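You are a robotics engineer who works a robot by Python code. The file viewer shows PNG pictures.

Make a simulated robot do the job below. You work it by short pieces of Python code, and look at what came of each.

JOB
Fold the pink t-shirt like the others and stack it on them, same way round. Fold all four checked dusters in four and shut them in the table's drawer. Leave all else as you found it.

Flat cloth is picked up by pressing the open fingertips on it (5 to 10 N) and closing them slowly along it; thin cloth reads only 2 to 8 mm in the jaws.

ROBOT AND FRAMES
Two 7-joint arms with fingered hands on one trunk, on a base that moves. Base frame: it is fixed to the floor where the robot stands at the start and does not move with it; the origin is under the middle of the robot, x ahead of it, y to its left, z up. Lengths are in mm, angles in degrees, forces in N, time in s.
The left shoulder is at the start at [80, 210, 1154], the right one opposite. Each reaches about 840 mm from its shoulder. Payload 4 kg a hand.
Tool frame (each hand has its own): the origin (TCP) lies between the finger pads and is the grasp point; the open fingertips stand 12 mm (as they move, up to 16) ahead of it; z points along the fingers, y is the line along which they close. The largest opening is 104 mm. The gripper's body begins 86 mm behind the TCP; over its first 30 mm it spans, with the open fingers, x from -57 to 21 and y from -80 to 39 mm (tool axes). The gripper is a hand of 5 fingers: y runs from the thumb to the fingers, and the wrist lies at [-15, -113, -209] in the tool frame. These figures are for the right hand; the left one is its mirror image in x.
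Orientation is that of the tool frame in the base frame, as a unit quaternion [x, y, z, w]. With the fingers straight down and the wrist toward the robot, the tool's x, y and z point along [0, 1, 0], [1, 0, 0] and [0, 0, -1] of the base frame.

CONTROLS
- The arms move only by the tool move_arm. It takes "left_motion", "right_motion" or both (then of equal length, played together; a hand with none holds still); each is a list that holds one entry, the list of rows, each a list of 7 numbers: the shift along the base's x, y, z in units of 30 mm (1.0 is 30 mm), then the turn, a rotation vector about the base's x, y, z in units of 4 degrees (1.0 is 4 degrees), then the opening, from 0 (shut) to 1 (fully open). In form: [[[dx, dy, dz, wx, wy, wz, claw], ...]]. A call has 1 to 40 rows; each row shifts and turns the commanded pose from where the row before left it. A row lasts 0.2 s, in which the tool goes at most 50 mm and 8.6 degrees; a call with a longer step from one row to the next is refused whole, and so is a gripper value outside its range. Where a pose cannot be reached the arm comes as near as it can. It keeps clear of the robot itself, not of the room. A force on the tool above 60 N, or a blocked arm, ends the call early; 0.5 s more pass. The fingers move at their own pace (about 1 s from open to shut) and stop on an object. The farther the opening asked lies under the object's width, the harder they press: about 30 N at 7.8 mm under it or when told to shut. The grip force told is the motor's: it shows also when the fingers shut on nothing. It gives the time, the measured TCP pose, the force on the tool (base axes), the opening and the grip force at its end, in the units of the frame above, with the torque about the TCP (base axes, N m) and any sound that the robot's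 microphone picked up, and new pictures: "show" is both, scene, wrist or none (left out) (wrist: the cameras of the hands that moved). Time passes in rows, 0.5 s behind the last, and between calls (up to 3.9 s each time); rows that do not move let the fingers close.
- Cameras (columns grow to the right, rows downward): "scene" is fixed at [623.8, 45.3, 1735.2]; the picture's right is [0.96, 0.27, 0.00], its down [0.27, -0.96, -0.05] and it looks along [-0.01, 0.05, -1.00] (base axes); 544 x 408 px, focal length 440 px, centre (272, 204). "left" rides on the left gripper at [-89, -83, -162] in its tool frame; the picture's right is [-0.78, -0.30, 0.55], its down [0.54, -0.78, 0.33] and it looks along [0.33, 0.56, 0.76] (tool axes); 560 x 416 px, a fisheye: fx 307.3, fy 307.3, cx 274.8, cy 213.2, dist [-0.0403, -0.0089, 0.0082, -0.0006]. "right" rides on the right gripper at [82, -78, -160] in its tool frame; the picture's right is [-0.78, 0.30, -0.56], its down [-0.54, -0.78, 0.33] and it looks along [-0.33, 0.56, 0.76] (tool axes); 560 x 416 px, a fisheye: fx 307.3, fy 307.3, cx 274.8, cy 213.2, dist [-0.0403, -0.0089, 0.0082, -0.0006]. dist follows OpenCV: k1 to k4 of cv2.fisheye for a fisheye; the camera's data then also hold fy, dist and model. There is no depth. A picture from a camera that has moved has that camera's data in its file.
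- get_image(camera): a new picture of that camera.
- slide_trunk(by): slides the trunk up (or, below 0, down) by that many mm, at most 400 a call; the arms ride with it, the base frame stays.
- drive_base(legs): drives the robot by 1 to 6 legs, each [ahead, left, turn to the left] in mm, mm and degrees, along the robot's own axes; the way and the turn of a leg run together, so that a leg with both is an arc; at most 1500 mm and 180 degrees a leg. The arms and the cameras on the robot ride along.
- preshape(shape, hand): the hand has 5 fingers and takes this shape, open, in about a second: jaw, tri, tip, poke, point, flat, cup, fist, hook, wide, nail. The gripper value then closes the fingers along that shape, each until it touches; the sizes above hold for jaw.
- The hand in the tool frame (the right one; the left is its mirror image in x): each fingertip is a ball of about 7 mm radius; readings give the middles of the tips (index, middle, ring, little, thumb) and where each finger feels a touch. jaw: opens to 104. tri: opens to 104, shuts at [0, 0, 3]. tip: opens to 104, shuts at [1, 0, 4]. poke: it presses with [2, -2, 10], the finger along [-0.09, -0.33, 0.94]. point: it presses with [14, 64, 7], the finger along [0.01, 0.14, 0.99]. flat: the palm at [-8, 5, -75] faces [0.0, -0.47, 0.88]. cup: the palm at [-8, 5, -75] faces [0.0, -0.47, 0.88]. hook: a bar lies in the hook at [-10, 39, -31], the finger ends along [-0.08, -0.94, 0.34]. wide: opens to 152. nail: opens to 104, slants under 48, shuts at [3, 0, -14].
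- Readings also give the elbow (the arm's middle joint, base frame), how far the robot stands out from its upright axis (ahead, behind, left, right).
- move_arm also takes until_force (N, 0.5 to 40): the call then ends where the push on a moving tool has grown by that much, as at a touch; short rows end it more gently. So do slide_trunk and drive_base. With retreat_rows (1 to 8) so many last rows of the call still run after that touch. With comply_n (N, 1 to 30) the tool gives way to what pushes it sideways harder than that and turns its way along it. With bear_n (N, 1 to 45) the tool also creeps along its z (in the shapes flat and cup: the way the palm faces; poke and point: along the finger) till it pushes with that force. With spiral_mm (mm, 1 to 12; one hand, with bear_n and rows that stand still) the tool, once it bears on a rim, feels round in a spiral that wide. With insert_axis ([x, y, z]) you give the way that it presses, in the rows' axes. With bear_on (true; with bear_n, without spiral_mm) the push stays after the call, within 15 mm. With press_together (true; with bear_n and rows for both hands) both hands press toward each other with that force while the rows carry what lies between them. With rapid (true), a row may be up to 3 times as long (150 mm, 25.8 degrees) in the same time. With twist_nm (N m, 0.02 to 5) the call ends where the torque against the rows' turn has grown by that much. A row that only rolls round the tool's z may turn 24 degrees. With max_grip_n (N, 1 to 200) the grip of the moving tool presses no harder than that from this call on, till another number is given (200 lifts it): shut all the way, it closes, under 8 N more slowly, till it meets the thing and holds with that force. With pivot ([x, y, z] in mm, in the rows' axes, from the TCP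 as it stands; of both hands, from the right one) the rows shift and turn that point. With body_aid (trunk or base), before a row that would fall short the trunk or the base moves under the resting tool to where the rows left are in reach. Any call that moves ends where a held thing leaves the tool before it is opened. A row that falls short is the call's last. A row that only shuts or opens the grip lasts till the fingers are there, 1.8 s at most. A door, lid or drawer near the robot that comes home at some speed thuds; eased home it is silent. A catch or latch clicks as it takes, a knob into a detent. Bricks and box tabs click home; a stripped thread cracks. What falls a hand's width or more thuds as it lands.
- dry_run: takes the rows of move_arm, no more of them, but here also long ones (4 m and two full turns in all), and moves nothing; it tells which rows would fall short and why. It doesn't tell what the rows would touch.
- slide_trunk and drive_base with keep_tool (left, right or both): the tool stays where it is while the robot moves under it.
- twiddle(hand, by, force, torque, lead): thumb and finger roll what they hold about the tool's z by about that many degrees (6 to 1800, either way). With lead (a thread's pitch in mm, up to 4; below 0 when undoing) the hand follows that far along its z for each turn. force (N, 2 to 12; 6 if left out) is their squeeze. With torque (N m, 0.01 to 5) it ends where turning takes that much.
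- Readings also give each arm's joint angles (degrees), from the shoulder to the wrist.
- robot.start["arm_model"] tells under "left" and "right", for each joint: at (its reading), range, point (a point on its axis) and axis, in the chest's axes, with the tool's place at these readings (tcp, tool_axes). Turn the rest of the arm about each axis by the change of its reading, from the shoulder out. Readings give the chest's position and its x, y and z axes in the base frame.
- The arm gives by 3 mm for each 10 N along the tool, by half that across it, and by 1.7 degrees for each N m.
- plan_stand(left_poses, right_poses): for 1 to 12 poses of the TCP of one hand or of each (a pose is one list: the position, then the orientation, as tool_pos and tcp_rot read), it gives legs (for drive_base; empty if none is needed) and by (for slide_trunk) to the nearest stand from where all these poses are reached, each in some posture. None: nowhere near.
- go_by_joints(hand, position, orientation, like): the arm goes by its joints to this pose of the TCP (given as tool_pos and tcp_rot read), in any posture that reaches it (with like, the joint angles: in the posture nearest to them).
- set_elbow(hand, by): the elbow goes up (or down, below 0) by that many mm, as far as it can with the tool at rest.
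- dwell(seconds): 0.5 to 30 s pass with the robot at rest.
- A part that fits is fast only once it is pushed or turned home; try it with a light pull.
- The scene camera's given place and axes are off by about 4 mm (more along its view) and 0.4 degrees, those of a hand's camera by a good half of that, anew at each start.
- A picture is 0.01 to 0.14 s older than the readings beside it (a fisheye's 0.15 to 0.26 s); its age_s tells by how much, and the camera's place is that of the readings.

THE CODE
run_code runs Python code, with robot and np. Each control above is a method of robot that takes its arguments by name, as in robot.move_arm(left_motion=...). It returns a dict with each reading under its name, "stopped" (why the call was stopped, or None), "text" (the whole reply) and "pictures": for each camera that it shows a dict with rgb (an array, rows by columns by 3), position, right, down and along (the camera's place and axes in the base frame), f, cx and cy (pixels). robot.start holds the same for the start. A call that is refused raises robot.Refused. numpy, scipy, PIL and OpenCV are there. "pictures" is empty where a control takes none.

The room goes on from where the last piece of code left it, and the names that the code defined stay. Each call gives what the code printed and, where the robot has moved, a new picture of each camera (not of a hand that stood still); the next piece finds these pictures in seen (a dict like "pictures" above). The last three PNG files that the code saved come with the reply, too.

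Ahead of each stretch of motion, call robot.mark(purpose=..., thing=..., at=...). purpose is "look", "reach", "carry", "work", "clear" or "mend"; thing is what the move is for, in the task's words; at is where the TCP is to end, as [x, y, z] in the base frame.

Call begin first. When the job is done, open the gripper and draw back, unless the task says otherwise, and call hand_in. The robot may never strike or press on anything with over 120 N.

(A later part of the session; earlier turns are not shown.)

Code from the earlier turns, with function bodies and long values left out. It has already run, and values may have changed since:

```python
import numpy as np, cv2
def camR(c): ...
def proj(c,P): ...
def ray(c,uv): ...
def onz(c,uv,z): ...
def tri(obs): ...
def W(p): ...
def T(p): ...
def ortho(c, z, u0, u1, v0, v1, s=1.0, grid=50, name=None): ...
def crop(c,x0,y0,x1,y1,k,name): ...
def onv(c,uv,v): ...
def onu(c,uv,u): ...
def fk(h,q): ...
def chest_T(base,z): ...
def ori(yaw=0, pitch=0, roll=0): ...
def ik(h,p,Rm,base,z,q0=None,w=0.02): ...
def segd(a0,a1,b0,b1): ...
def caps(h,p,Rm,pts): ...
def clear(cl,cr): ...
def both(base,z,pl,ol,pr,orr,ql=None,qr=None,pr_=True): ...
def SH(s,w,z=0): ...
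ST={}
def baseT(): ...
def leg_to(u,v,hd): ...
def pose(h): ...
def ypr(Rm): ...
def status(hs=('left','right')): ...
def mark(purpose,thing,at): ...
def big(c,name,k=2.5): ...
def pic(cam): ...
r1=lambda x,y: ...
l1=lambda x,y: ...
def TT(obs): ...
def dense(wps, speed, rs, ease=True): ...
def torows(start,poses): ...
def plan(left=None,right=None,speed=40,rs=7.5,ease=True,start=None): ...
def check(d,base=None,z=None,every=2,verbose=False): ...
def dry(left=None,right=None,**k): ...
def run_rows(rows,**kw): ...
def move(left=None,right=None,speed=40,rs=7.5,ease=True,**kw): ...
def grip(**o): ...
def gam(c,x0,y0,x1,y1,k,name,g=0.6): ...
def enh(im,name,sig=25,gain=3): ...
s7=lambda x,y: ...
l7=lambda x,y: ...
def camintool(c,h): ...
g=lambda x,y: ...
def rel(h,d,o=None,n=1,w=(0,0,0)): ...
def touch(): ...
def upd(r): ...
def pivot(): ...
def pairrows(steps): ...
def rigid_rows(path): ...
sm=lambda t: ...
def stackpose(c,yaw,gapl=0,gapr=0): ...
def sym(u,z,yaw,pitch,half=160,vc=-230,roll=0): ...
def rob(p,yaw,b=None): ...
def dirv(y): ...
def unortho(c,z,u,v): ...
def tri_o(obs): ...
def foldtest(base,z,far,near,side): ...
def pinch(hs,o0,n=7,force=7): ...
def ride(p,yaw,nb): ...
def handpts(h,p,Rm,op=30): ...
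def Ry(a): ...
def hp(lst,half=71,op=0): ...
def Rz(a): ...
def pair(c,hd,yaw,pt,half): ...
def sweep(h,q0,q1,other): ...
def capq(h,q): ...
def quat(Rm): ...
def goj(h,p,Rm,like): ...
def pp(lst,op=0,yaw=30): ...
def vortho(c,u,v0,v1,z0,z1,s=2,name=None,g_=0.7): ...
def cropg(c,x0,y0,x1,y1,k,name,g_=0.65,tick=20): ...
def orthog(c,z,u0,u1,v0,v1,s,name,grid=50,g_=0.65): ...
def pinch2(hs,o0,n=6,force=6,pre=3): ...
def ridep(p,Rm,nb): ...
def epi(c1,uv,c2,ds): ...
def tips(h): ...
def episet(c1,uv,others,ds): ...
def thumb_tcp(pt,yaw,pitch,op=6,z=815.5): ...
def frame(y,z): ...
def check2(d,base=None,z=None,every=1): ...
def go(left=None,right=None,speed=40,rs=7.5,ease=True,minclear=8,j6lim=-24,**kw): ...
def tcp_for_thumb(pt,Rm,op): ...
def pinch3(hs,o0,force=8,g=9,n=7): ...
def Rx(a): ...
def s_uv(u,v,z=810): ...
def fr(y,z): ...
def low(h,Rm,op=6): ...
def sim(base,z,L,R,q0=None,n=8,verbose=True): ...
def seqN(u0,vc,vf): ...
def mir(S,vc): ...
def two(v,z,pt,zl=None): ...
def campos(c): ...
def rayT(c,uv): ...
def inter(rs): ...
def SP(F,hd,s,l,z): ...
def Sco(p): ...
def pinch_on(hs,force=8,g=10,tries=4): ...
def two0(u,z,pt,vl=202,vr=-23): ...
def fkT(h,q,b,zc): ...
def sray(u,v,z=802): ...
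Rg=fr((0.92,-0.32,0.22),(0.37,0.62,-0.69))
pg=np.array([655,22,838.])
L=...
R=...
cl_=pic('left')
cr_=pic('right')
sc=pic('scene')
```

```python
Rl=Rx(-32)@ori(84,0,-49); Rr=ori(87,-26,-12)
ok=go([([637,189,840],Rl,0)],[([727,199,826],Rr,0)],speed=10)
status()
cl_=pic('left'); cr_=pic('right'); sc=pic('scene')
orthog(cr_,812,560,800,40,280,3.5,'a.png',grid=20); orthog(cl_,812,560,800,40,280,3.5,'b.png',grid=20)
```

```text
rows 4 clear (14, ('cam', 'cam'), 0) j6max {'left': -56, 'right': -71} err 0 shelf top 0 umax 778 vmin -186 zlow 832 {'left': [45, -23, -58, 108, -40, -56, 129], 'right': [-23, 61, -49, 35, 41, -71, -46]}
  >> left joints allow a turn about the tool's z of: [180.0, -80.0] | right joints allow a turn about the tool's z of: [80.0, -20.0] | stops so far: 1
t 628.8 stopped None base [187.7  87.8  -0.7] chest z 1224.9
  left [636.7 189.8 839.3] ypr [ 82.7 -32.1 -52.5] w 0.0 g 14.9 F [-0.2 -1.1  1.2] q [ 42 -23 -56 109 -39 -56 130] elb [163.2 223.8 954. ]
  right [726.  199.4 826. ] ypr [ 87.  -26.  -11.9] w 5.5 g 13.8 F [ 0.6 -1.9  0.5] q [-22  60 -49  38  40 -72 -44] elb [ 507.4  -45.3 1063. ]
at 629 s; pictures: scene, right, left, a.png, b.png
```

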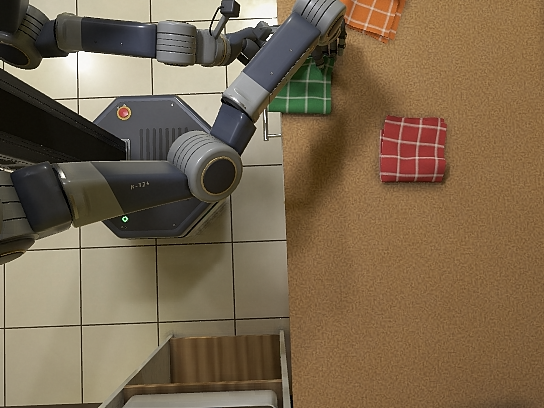

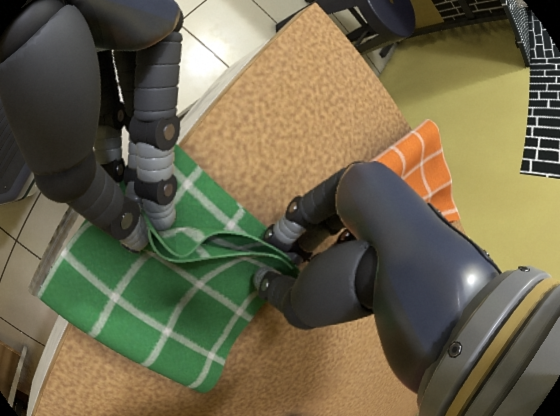

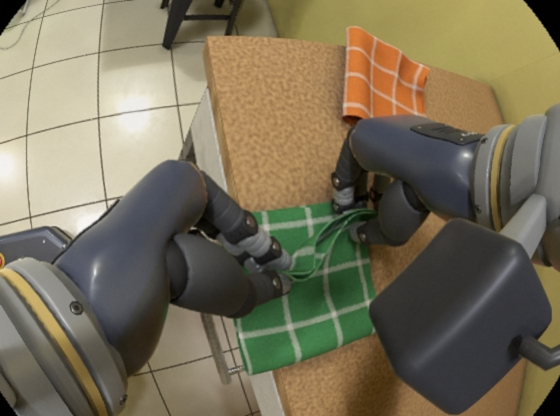

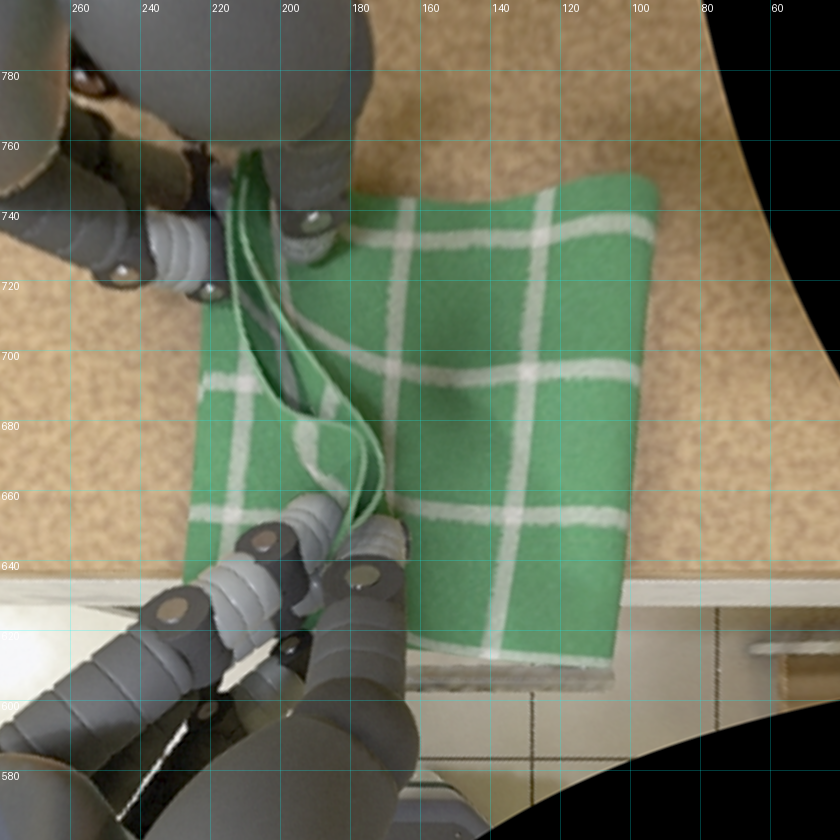

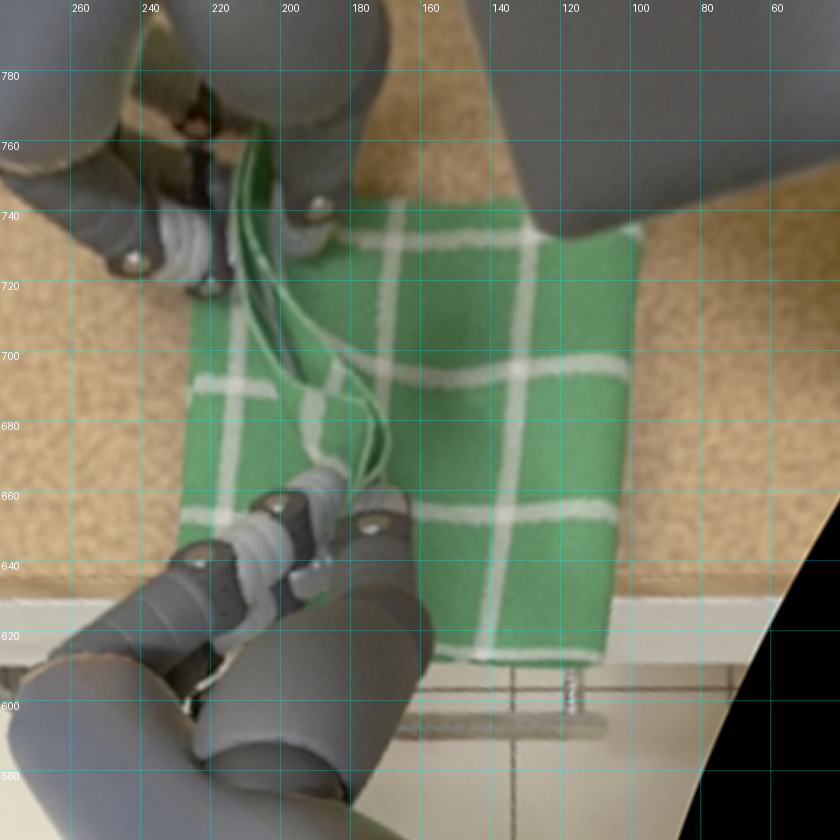

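```python
mark('clear','green duster',[700,240,890])
grip(left=[16,22],right=[18,24])
L=[([635,215,843],Rl,24),([624,245,850],Rl,26),([600,258,892],Rx(-18)@ori(62,0,-50),30)]
R=[([727,222,829],Rr,26),([728,246,840],Rr,26),([740,240,895],ori(74,-14,-4),30)]
ok=go(L,R,speed=14)
status()
cl_=pic('left'); cr_=pic('right'); sc=pic('scene')
orthog(cr_,808,560,800,40,280,3.5,'a.png',grid=20); orthog(cl_,808,560,800,40,280,3.5,'b.png',grid=20)
```

```text
>> left joints allow a turn about the tool's z of: [180.0, -80.0] | right joints allow a turn about the tool's z of: [80.0, -20.0] | stops so far: 1
rows 10 clear (14, ('cam', 'cam'), 0) j6max {'left': -37, 'right': -67} err 0 shelf top 0 umax 802 vmin -186 zlow 833 {'left': [19, -32, -16, 124, -8, -37, 84], 'right': [-23, 67, -41, 33, 46, -72, -33]}
  >> left joints allow a turn about the tool's z of: [320.0, -110.0] | right joints allow a turn about the tool's z of: [100.0, -20.0] | stops so far: 1
t 633.2 stopped None base [187.7  87.8  -0.7] chest z 1224.6
  left [600.2 257.7 892.1] ypr [ 61.1 -15.8 -58.8] w 32.2 g 0.0 F [ 0.6 -0.3  0.9] q [ 16 -33 -15 124 -11 -36  88] elb [ 96.1 253.7 984. ]
  right [740.2 240.1 895.2] ypr [ 74.  -14.2  -3.8] w 27.4 g 0.0 F [-0.8 -1.8 -0.8] q [-22  66 -43  36  47 -72 -31] elb [ 521.6  -37.2 1091. ]
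at 633 s; pictures: scene, right, left, a.png, b.png
```

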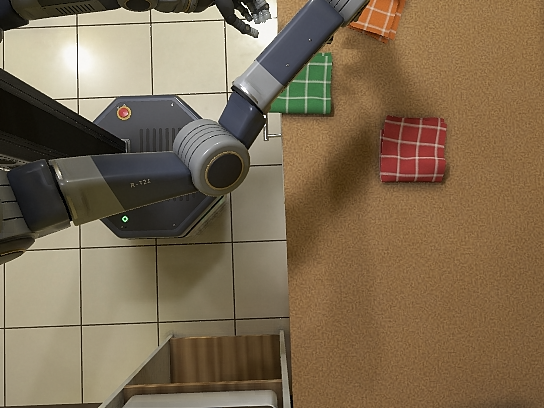

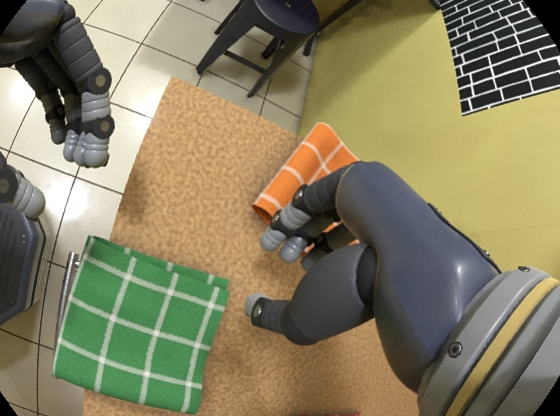

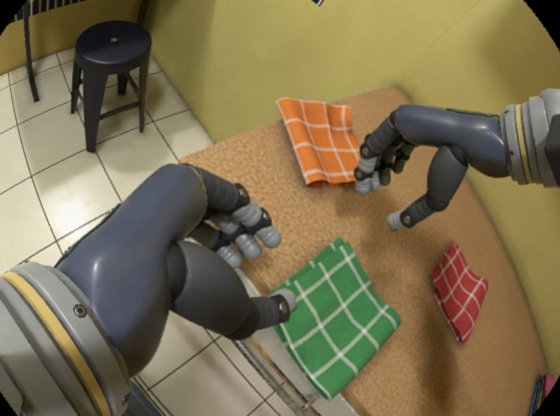

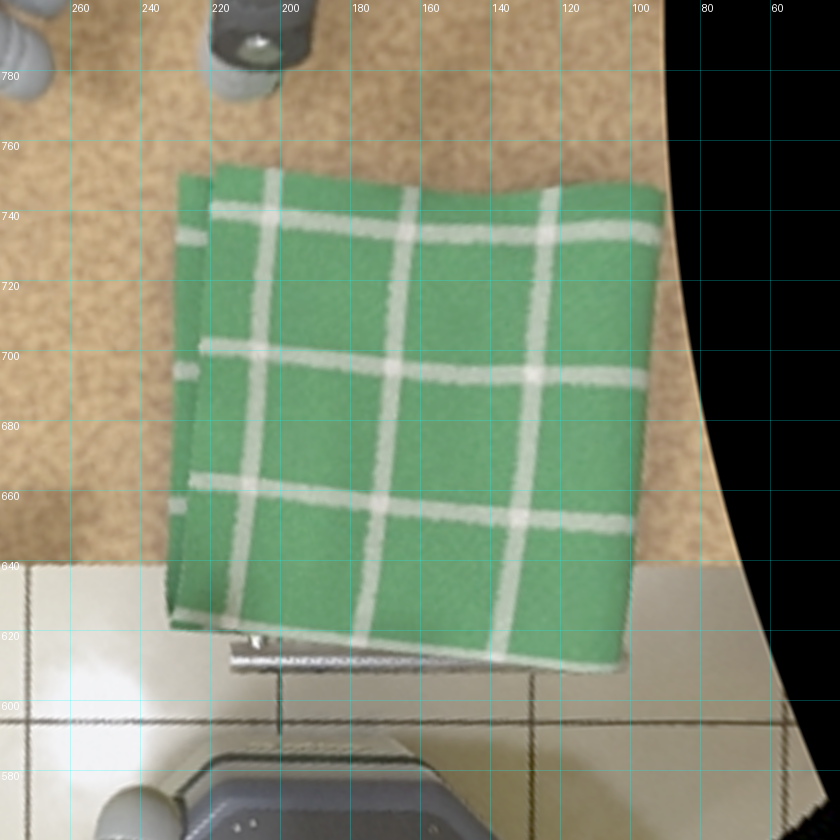

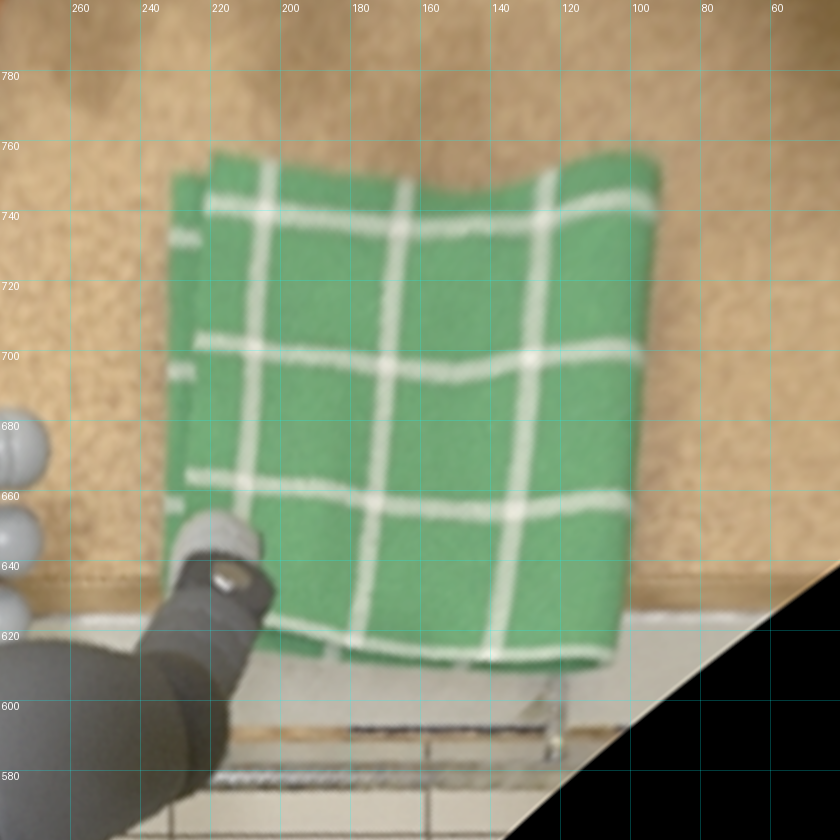

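```python
nb=(465,-237,-20)
pl,Rl=ridep([800,-390,960],ori(-42,0,-45),nb); pr,Rr=ridep([715,-665,935],ori(-72,0,0),nb); print(pl,pr)
L=[([590,170,935],ori(20,-5,-50),30),(pl,Rl,34)]; R=[([690,0,935],ori(15,-4,0),36),(pr,Rr,44)]
rows,d=plan(L,R,40); check2(d)
print(robot.dry_run(**{h+'_motion':[rows[h][:40]] for h in rows})['text'][:200])
qq=sim(nb,1225,[([800,-390,960],ori(-42,0,-45))]*3,[([715,-665,935],ori(-72,0,0)),([760,-770,830],ori(-60,0,0)),([760,-770,830],ori(-20,0,0))],{'left':np.array([6,-1,-12,112,36,-65,21.]),'right':np.array([20,20,-30,90,-20,-70,70.])})
cropg(robot.start['pictures']['scene'],60,280,330,408,3.5,'a.png'); print(list(robot.start['pictures']))
```

```text
[554.5  54.1 960. ] [ 565.1 -233.5  935. ]
rows 19 clear (96, ('cam', 'cam'), 0) j6max {'left': -38, 'right': -73} err 0 shelf top 0 umax 802 vmin -296 zlow 911 {'left': [-15, 4, 3, 117, 42, -83, 15], 'right': [37, 8, -32, 126, -23, -105, 36]}
every row is in reach
left fingertips at the last pose, as now bent (base frame): [[533.0, 212.0, 962.0], [534.0, 225.0, 950.0], [536.0, 238.0, 940.0], [539.0, 257.0, 939.0], [489.0, 222.0, 959.0]]
ri
0 clr 174 ('hand', 'cam') err [0, 0] top 0 um 888 [[3, 4, -15, 117, 43, -82, 16], [30, 8, -25, 126, -24, -105, 35]]
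1 clr 178 ('hand', 'cam') err [0, 0] top 0 um 888 [[3, 4, -15, 117, 43, -82, 16], [39, 11, -18, 98, -8, -73, 19]]
2 clr 223 ('fing', 'cam') err [0, 0] top 0 um 888 [[3, 4, -15, 117, 43, -82, 16], [50, 15, -15, 93, 24, -76, -33]]
['scene', 'right', 'left']
at 633 s; pictures: scene, a.png
```

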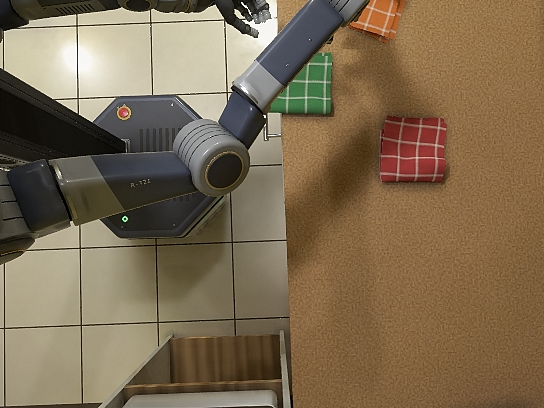

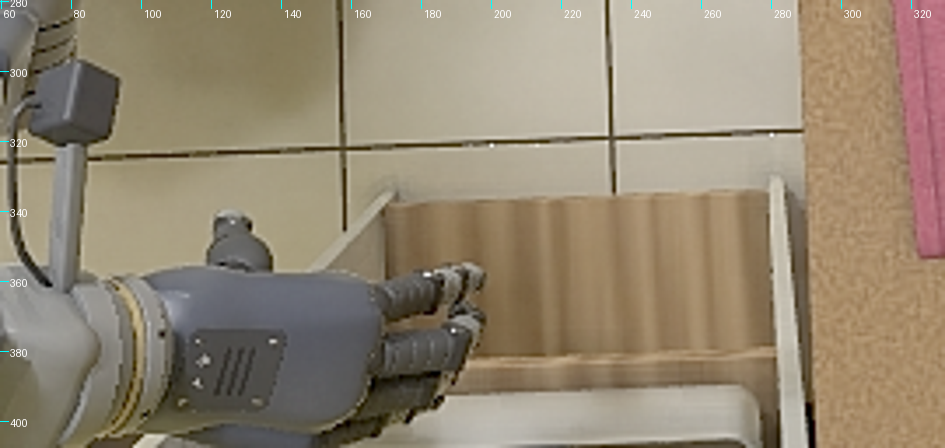

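```python
mark('reach','blue duster',[715,-665,935])
ok=go(L,R,speed=40)
if ok: upd(robot.drive_base(legs=[leg_to(*nb)]))
status()
cl_=pic('left'); cr_=pic('right')
cropg(cr_,100,80,340,300,4.2,'a.png'); cropg(cl_,280,70,460,240,5.5,'b.png'); orthog(cr_,810,620,920,-900,-640,3.5,'c.png')
```

```text
rows 19 clear (96, ('cam', 'cam'), 0) j6max {'left': -38, 'right': -73} err 0 shelf top 0 umax 802 vmin -296 zlow 911 {'left': [-15, 4, 3, 117, 42, -83, 15], 'right': [37, 8, -32, 126, -23, -105, 36]}
  >> left joints allow a turn about the tool's z of: [200.0, -50.0] | right joints allow a turn about the tool's z of: [20.0, -260.0] | stops so far: 1
t 640.7 stopped None base [ 464.9 -233.2  -19.3] chest z 1223.9
  left [ 800.  -388.8  959.8] ypr [-42.   -0.2 -44.9] w 35.8 g 0.1 F [-0.2 -2.6 -0.4] q [-18   4   6 118  42 -84  15] elb [608.6 -67.3 923. ]
  right [ 716.8 -664.7  933.8] ypr [-71.6  -0.   -0.1] w 41.4 g 0.0 F [0.3 3.2 0.2] q [  37    7  -31  127  -24 -106   35] elb [ 473.4 -484.9  924. ]
at 641 s; pictures: scene, right, left, a.png, b.png, c.png
```

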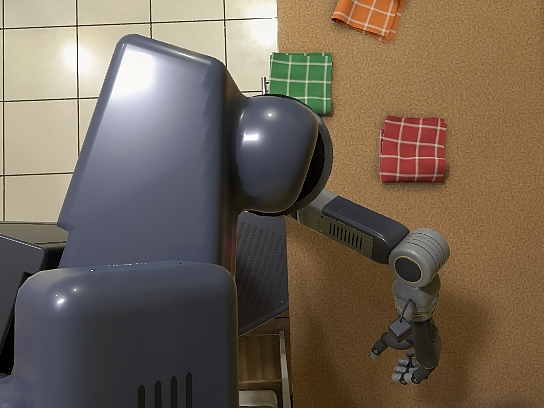

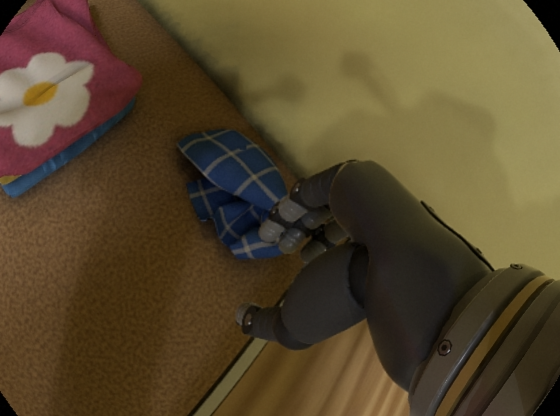

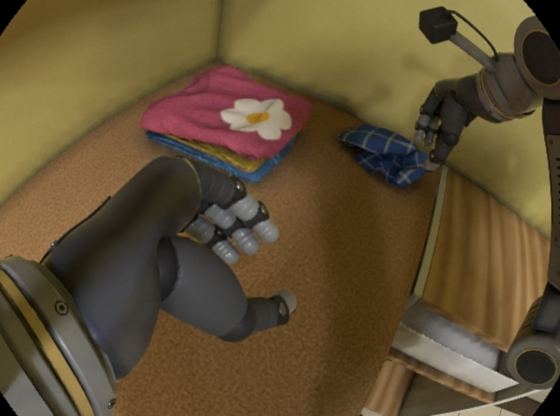

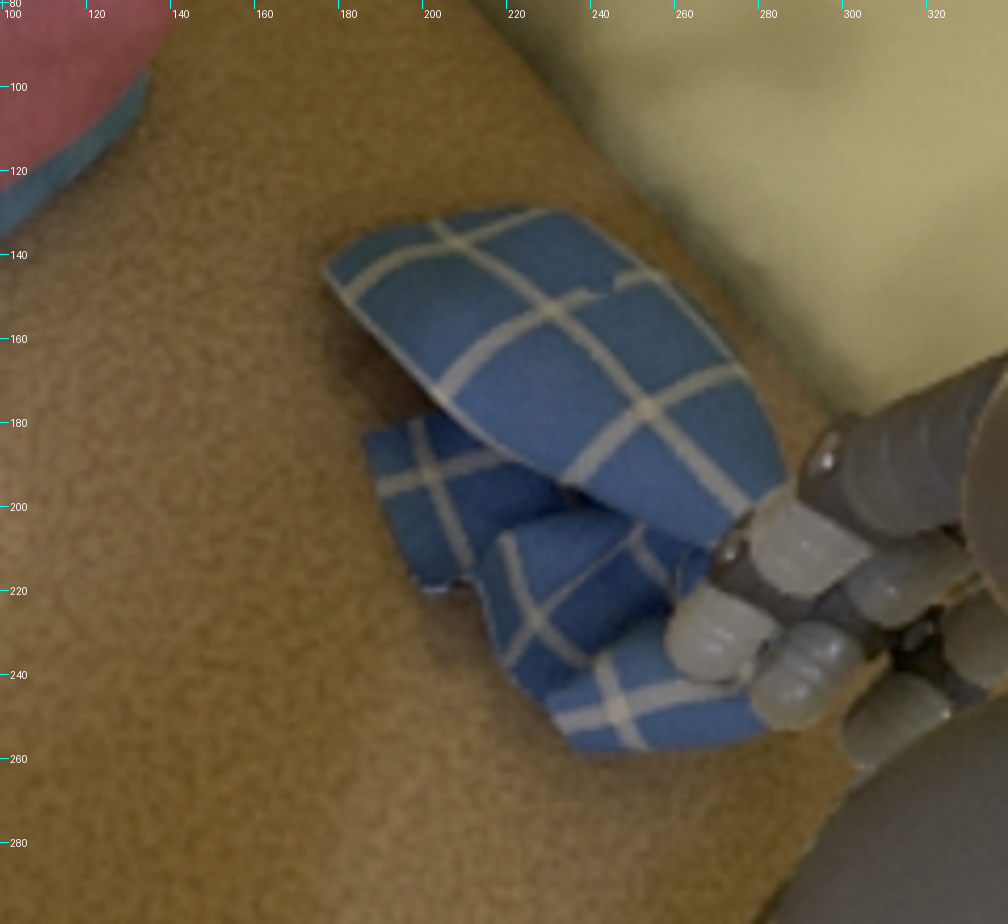

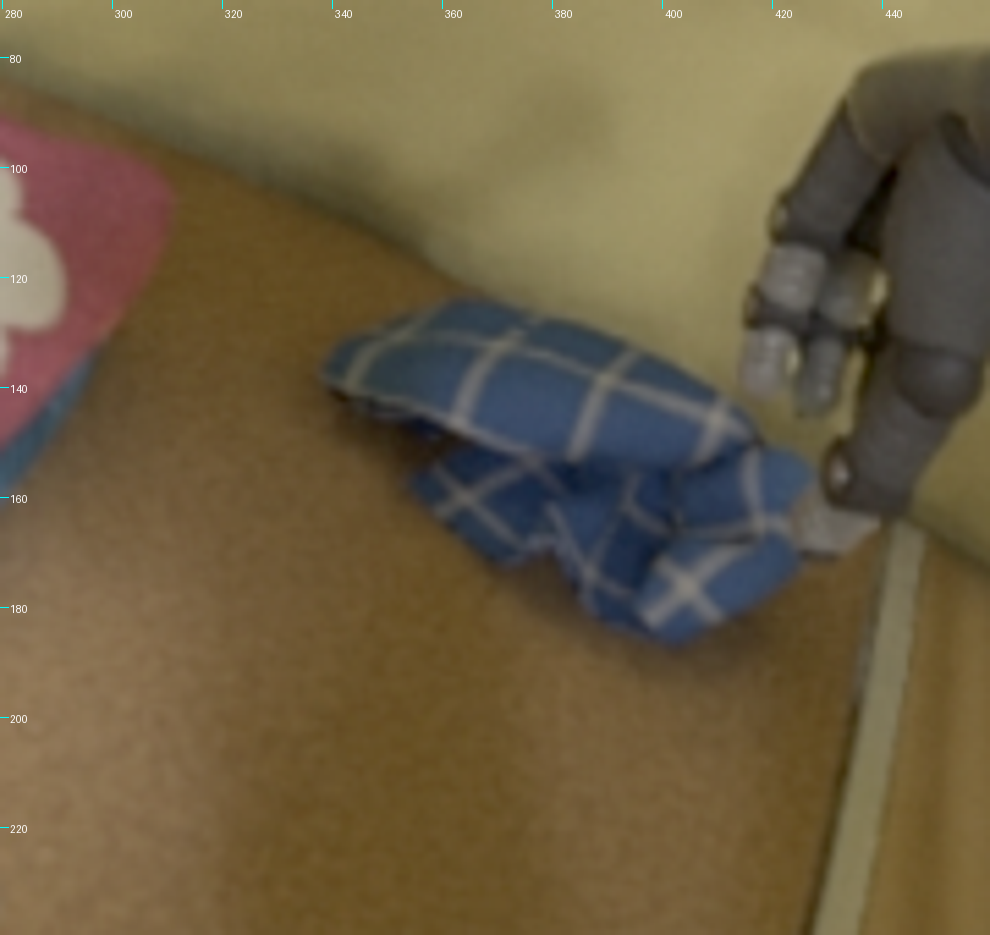

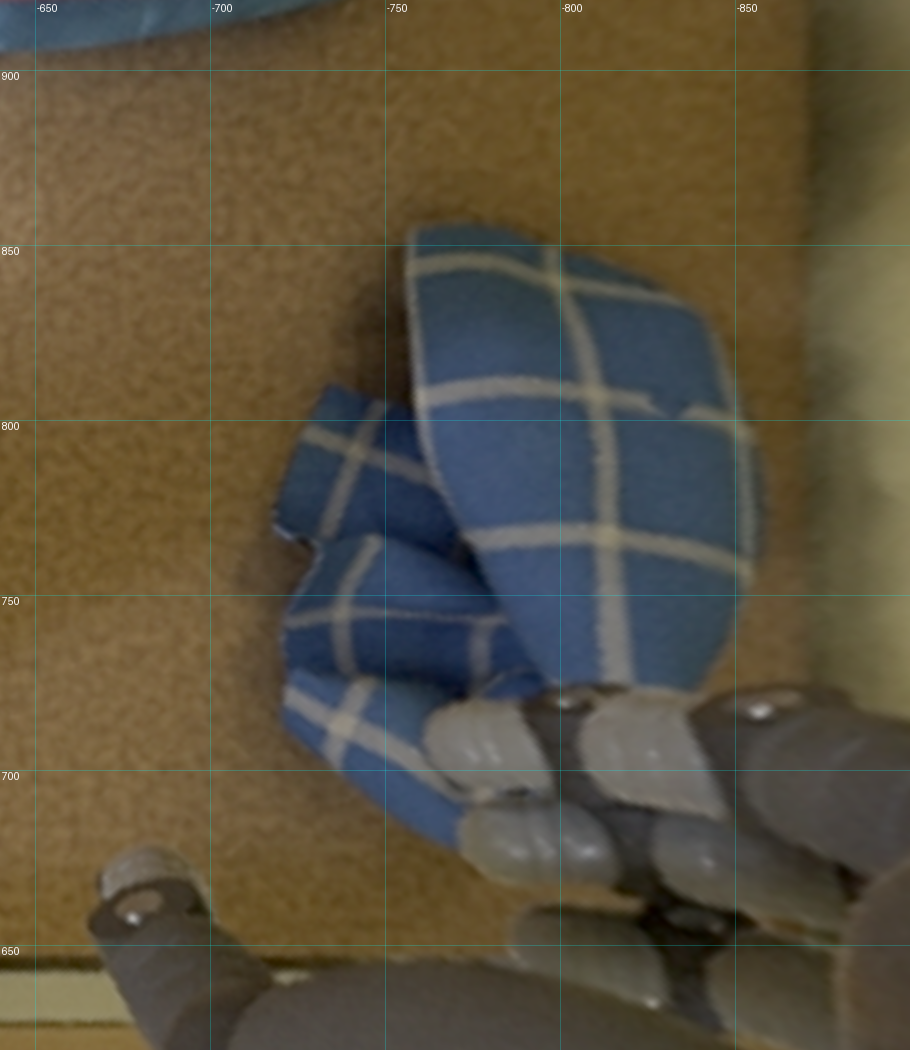

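```python
for n_,a,b in [('cornerA',(186,183),(354.5,157)),('Across',(202,192),(365,160)),('e1',(200,220),(372,172)),('arch',(219,206),(380,162)),('x2',(228,228),(387,175)),('e2',(220,239),(386,179)),('x3',(247,250),(405,176)),('e3',(231,251),(397,182)),('low3',(238,259),(402,187)),('dome',(254,176),(389,138)),('dome2',(231,153),(369,133)),('tip',(177,143),(339,137)),('rim1',(205,174),(363,147)),('rim2',(235,195),(385,153))]:
    p,e=inter([rayT(cr_,a),rayT(cl_,b)]); print(n_,np.round(p),e)
cropg(cr_,165,160,300,275,7.5,'a.png',g_=0.5); cropg(cl_,335,120,440,195,9.5,'b.png',g_=0.5)
```

```text
cornerA [ 808. -730.  816.] [1.8, 1.8]
Across [ 789. -739.  814.] [1.9, 1.9]
e1 [ 769. -714.  817.] [1.5, 1.5]
arch [ 765. -735.  829.] [2.7, 2.7]
x2 [ 742. -738.  810.] [1.3, 1.3]
e2 [ 741. -718.  816.] [0.7, 0.7]
x3 [ 716. -719.  840.] [1.4, 1.4]
e3 [ 724. -713.  825.] [2.1, 2.1]
low3 [ 712. -717.  819.] [2.1, 2.1]
dome [ 767. -771.  859.] [0.5, 0.5]
dome2 [ 803. -783.  842.] [0.0, 0.0]
tip [ 847. -746.  829.] [1.2, 1.2]
rim1 [ 801. -744.  834.] [1.1, 1.1]
rim2 [ 764. -752.  839.] [2.1, 2.1]
at 641 s; pictures: a.png, b.png
```

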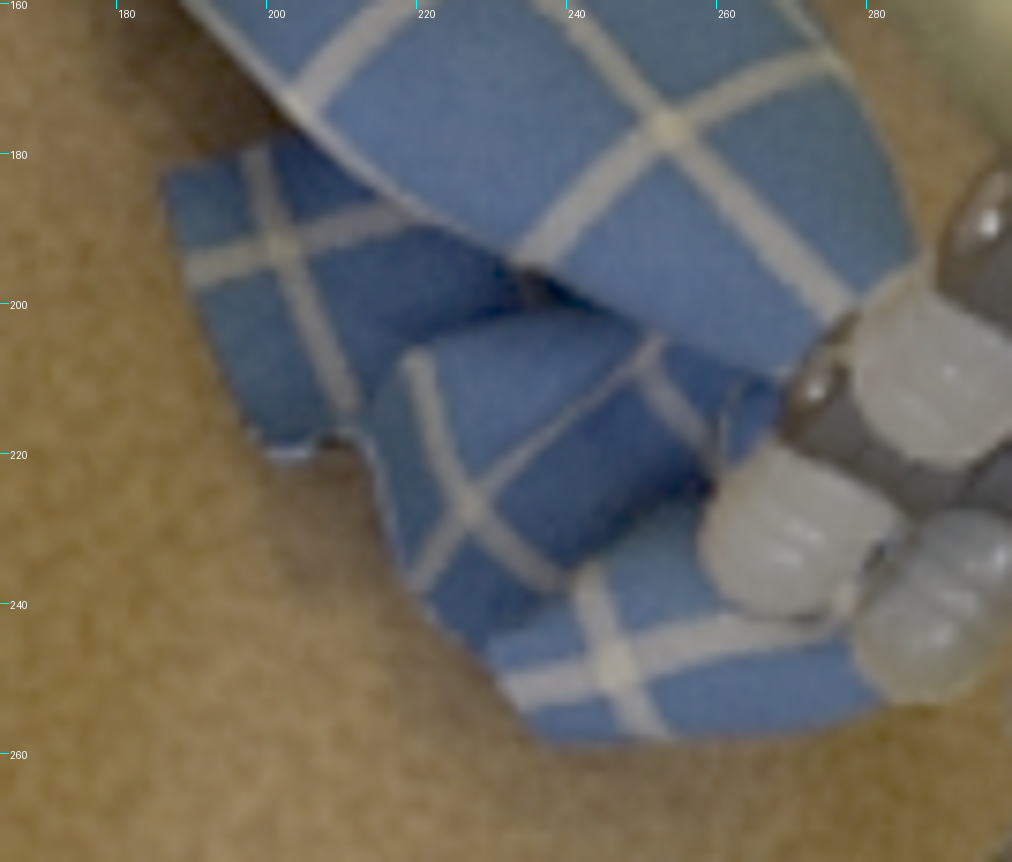

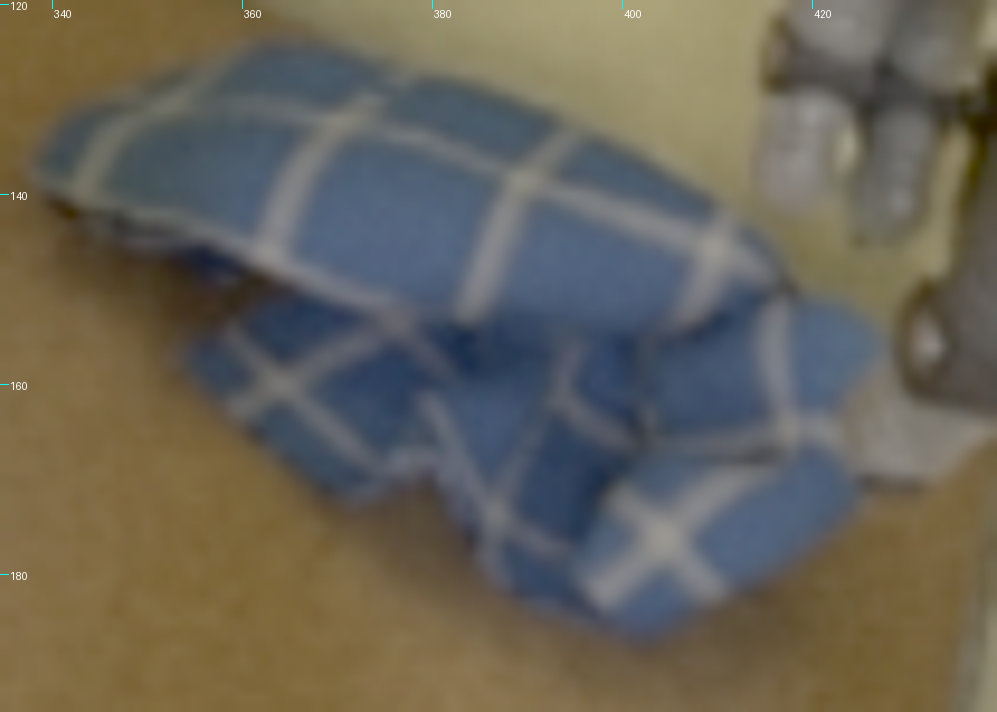

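```python
Rg=ori(-96,46,0)
mark('reach','corner of the blue duster',[790,-740,822])
ok=go([([795,-560,885],ori(-78,34,-18),30),([794,-690,828],Rg,26)],None,speed=28)
status()
cl_=pic('left'); cr_=pic('right')
cropg(cl_,180,140,420,340,4.2,'a.png',g_=0.5); cropg(cr_,100,100,320,300,4.5,'b.png',g_=0.5)
```

```text
rows 13 clear (46, ('hand', 'fing'), 11) j6max {'left': -35} err 0 shelf top 0 umax 887 vmin -719 zlow 827 {'left': [-44, 39, 7, 30, 101, -38, -115]}
  >> left joints allow a turn about the tool's z of: [40.0, -120.0] | stops so far: 1
t 643.7 stopped None base [ 463.5 -235.7  -19.5] chest z 1223.9
  left [ 793.8 -687.6  828.1] ypr [-95.8  46.2  -0.2] w 28.1 g 0.0 F [-0.3 -2.2 -0.4] q [ -42   37    2   34  104  -37 -113] elb [ 687.3 -208.1  971. ]
  right [ 716.6 -662.5  934.4] ypr [-71.6   0.1  -0.1] w 41.4 g 0.0 F [-0.1  4.6  0.3] q [  37    7  -31  127  -24 -105   36] elb [ 473.7 -484.   924. ]
at 644 s; pictures: scene, left, a.png, b.png
```

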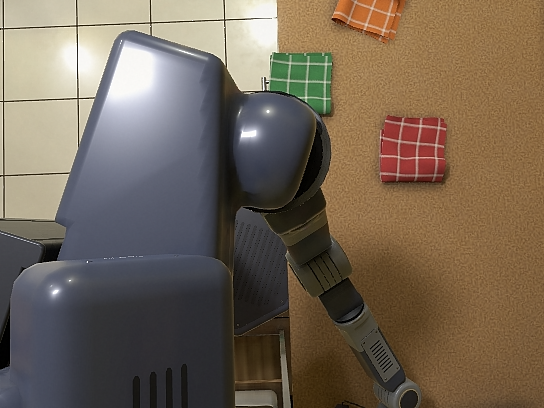

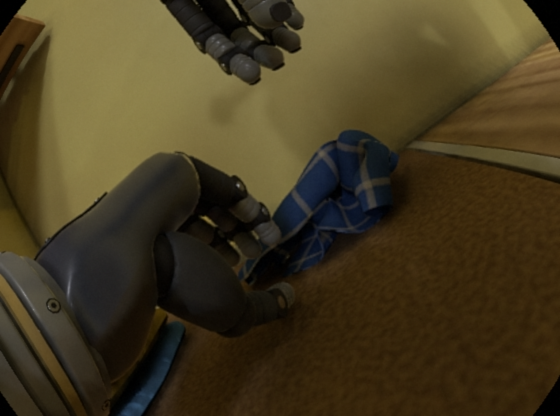

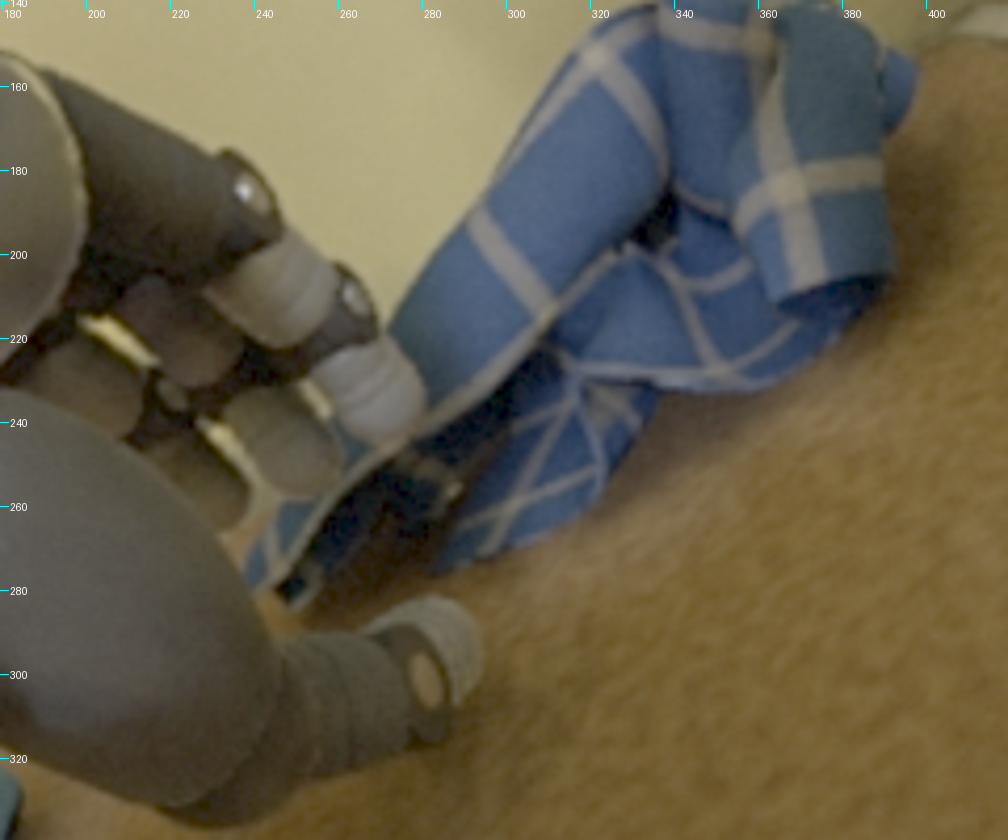

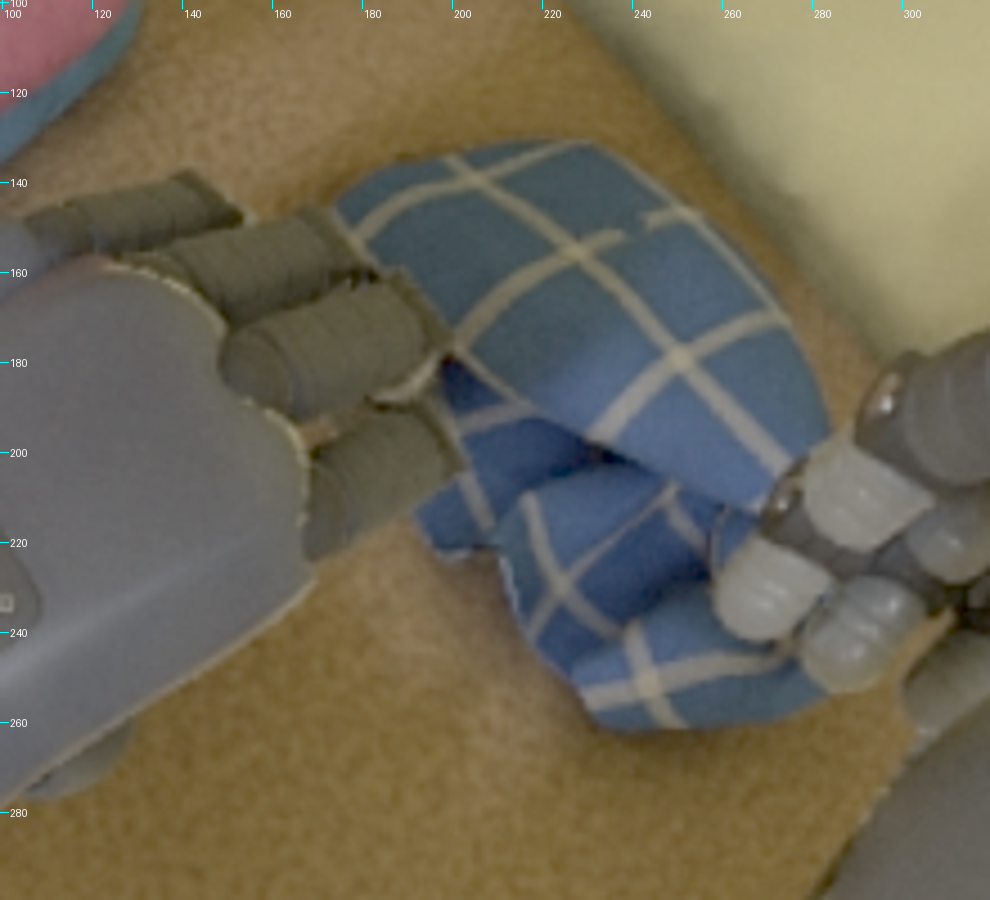

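```python
for n_,a,b in [('cornerA',(183,186),(282,275.5)),('Across',(199.5,195),(303,260)),('Aedge',(186,199),(296,271)),('e1',(197,222),(322,253)),('arch',(216,209),(313,227)),('x2',(224,231),(349,227)),('x3',(244,253),(367,185)),('rim2',(232,198),(309,214))]:
    p,e=inter([rayT(cr_,a),rayT(cl_,b)]); print(n_,np.round(p),e)
print(tips('left'))
cropg(cl_,260,200,370,295,9,'a.png',g_=0.45)
```

```text
cornerA [ 809. -734.  800.] [2.0, 2.0]
Across [ 790. -744.  799.] [1.9, 1.9]
Aedge [ 795. -727.  800.] [2.2, 2.2]
e1 [ 768. -716.  804.] [2.1, 2.1]
arch [ 766. -735.  819.] [1.8, 1.8]
x2 [ 742. -734.  804.] [1.1, 1.1]
x3 [ 714. -721.  826.] [0.7, 0.7]
rim2 [ 764. -756.  825.] [0.8, 0.8]
[array([ 786. , -703.5,  839.7]), array([ 803. , -705.5,  839.8]), array([ 818.8, -704.3,  841.5]), array([ 836.1, -699.4,  853.1]), array([ 795. , -675.1,  812.1])]
at 644 s; pictures: a.png
```

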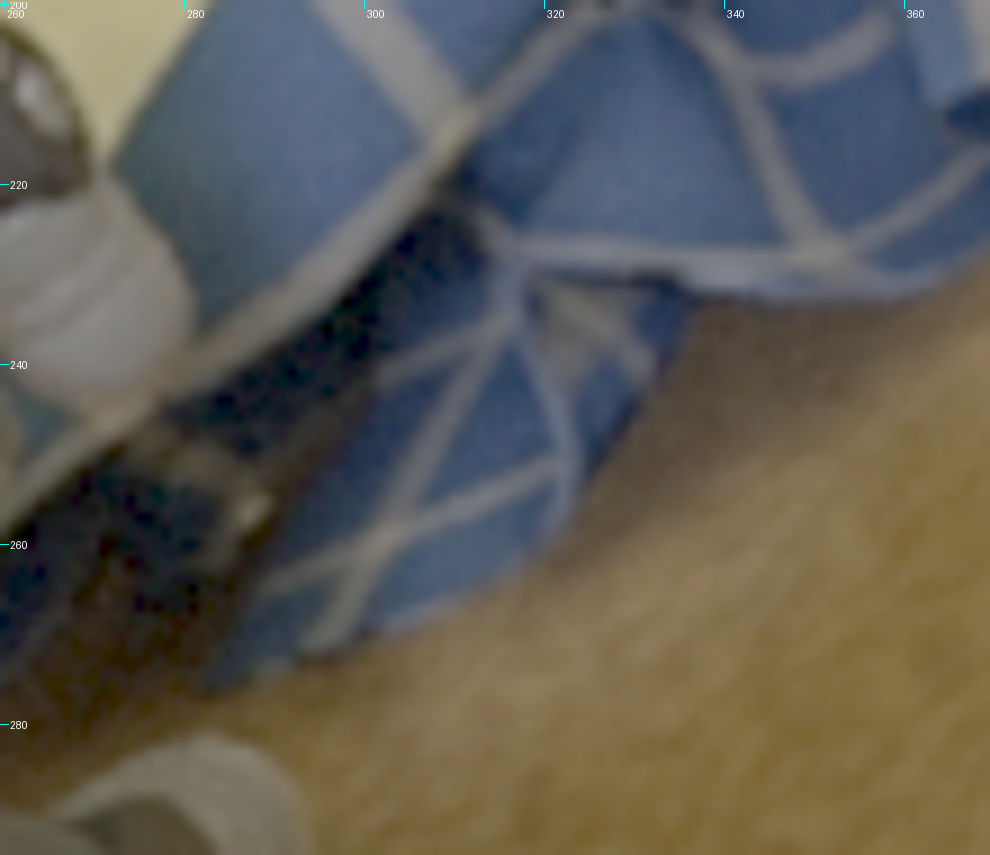

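```python
Rg=ori(-94,46,0)
mark('reach','rim of the blue duster',[810,-778,826])
ok=go([([811,-730,826.5],Rg,30),([810,-778,826],Rg,30)],None,speed=14)
status(('left',))
mark('work','take the blue duster',[810,-776,823])
run_rows({'left':rel('left',(0,0,-1),20)+rel('left',(0,1,-1),10)+rel('left',(0,1,-1),0)+rel('left',(0,0,0),0,3)},max_grip_n=16); status(('left',)); print(ST['left_fingertips'])
cl_=pic('left'); cr_=pic('right')
cropg(cl_,180,100,460,360,3.6,'a.png',g_=0.5); cropg(cr_,100,100,320,300,4.5,'b.png',g_=0.5)
```

```text
rows 8 clear (34, ('cam', 'fing'), 7) j6max {'left': -34} err 31 shelf top 0 umax 895 vmin -807 zlow 825 {'left': [-46, 57, 12, 2, 114, -34, -136]}
NOT RUN left hand would fall short: row 5, 6, 7, 8 (row 5: joint 4 at its end (1 is at the shoulder); short by 10.0 mm and 0.0 degrees; the last pose is in reach with the trunk moved by -200.0 mm; with body_aid the robot looks for a place from which the rows are in reach)
left fingertips at the last pose, as now bent (base frame): [[1008.0, -511.0, 838.0], [1024.0, -507.0, 838.0], [1039.0, -501.0, 840.0],
t 643.7 stopped None base [ 463.5 -235.7  -19.5] chest z 1223.9
  left [ 793.8 -687.6  828.1] ypr [-95.8  46.2  -0.2] w 28.1 g 0.0 F [-0.3 -2.2 -0.4] q [ -42   37    2   34  104  -37 -113] elb [ 687.3 -208.1  971. ]
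  >> left joints allow a turn about the tool's z of: [40.0, -120.0] | stops so far: 1
t 645.4 stopped None base [ 463.5 -235.7  -19.5] chest z 1223.9
  left [ 793.7 -686.   825. ] ypr [-95.8  46.1  -0.1] w 0.0 g 15.7 F [ 0.2 -2.9  0.1] q [ -42   36    2   34  104  -37 -114] elb [ 686.7 -206.8  971. ]
[[-6.0, 4.9, 3.9], [11.1, 2.5, 4.5], [28.0, 4.0, -0.2], [43.2, 4.9, -12.3], [0.1, -4.0, 2.3]]
at 645 s; pictures: scene, left, a.png, b.png
```

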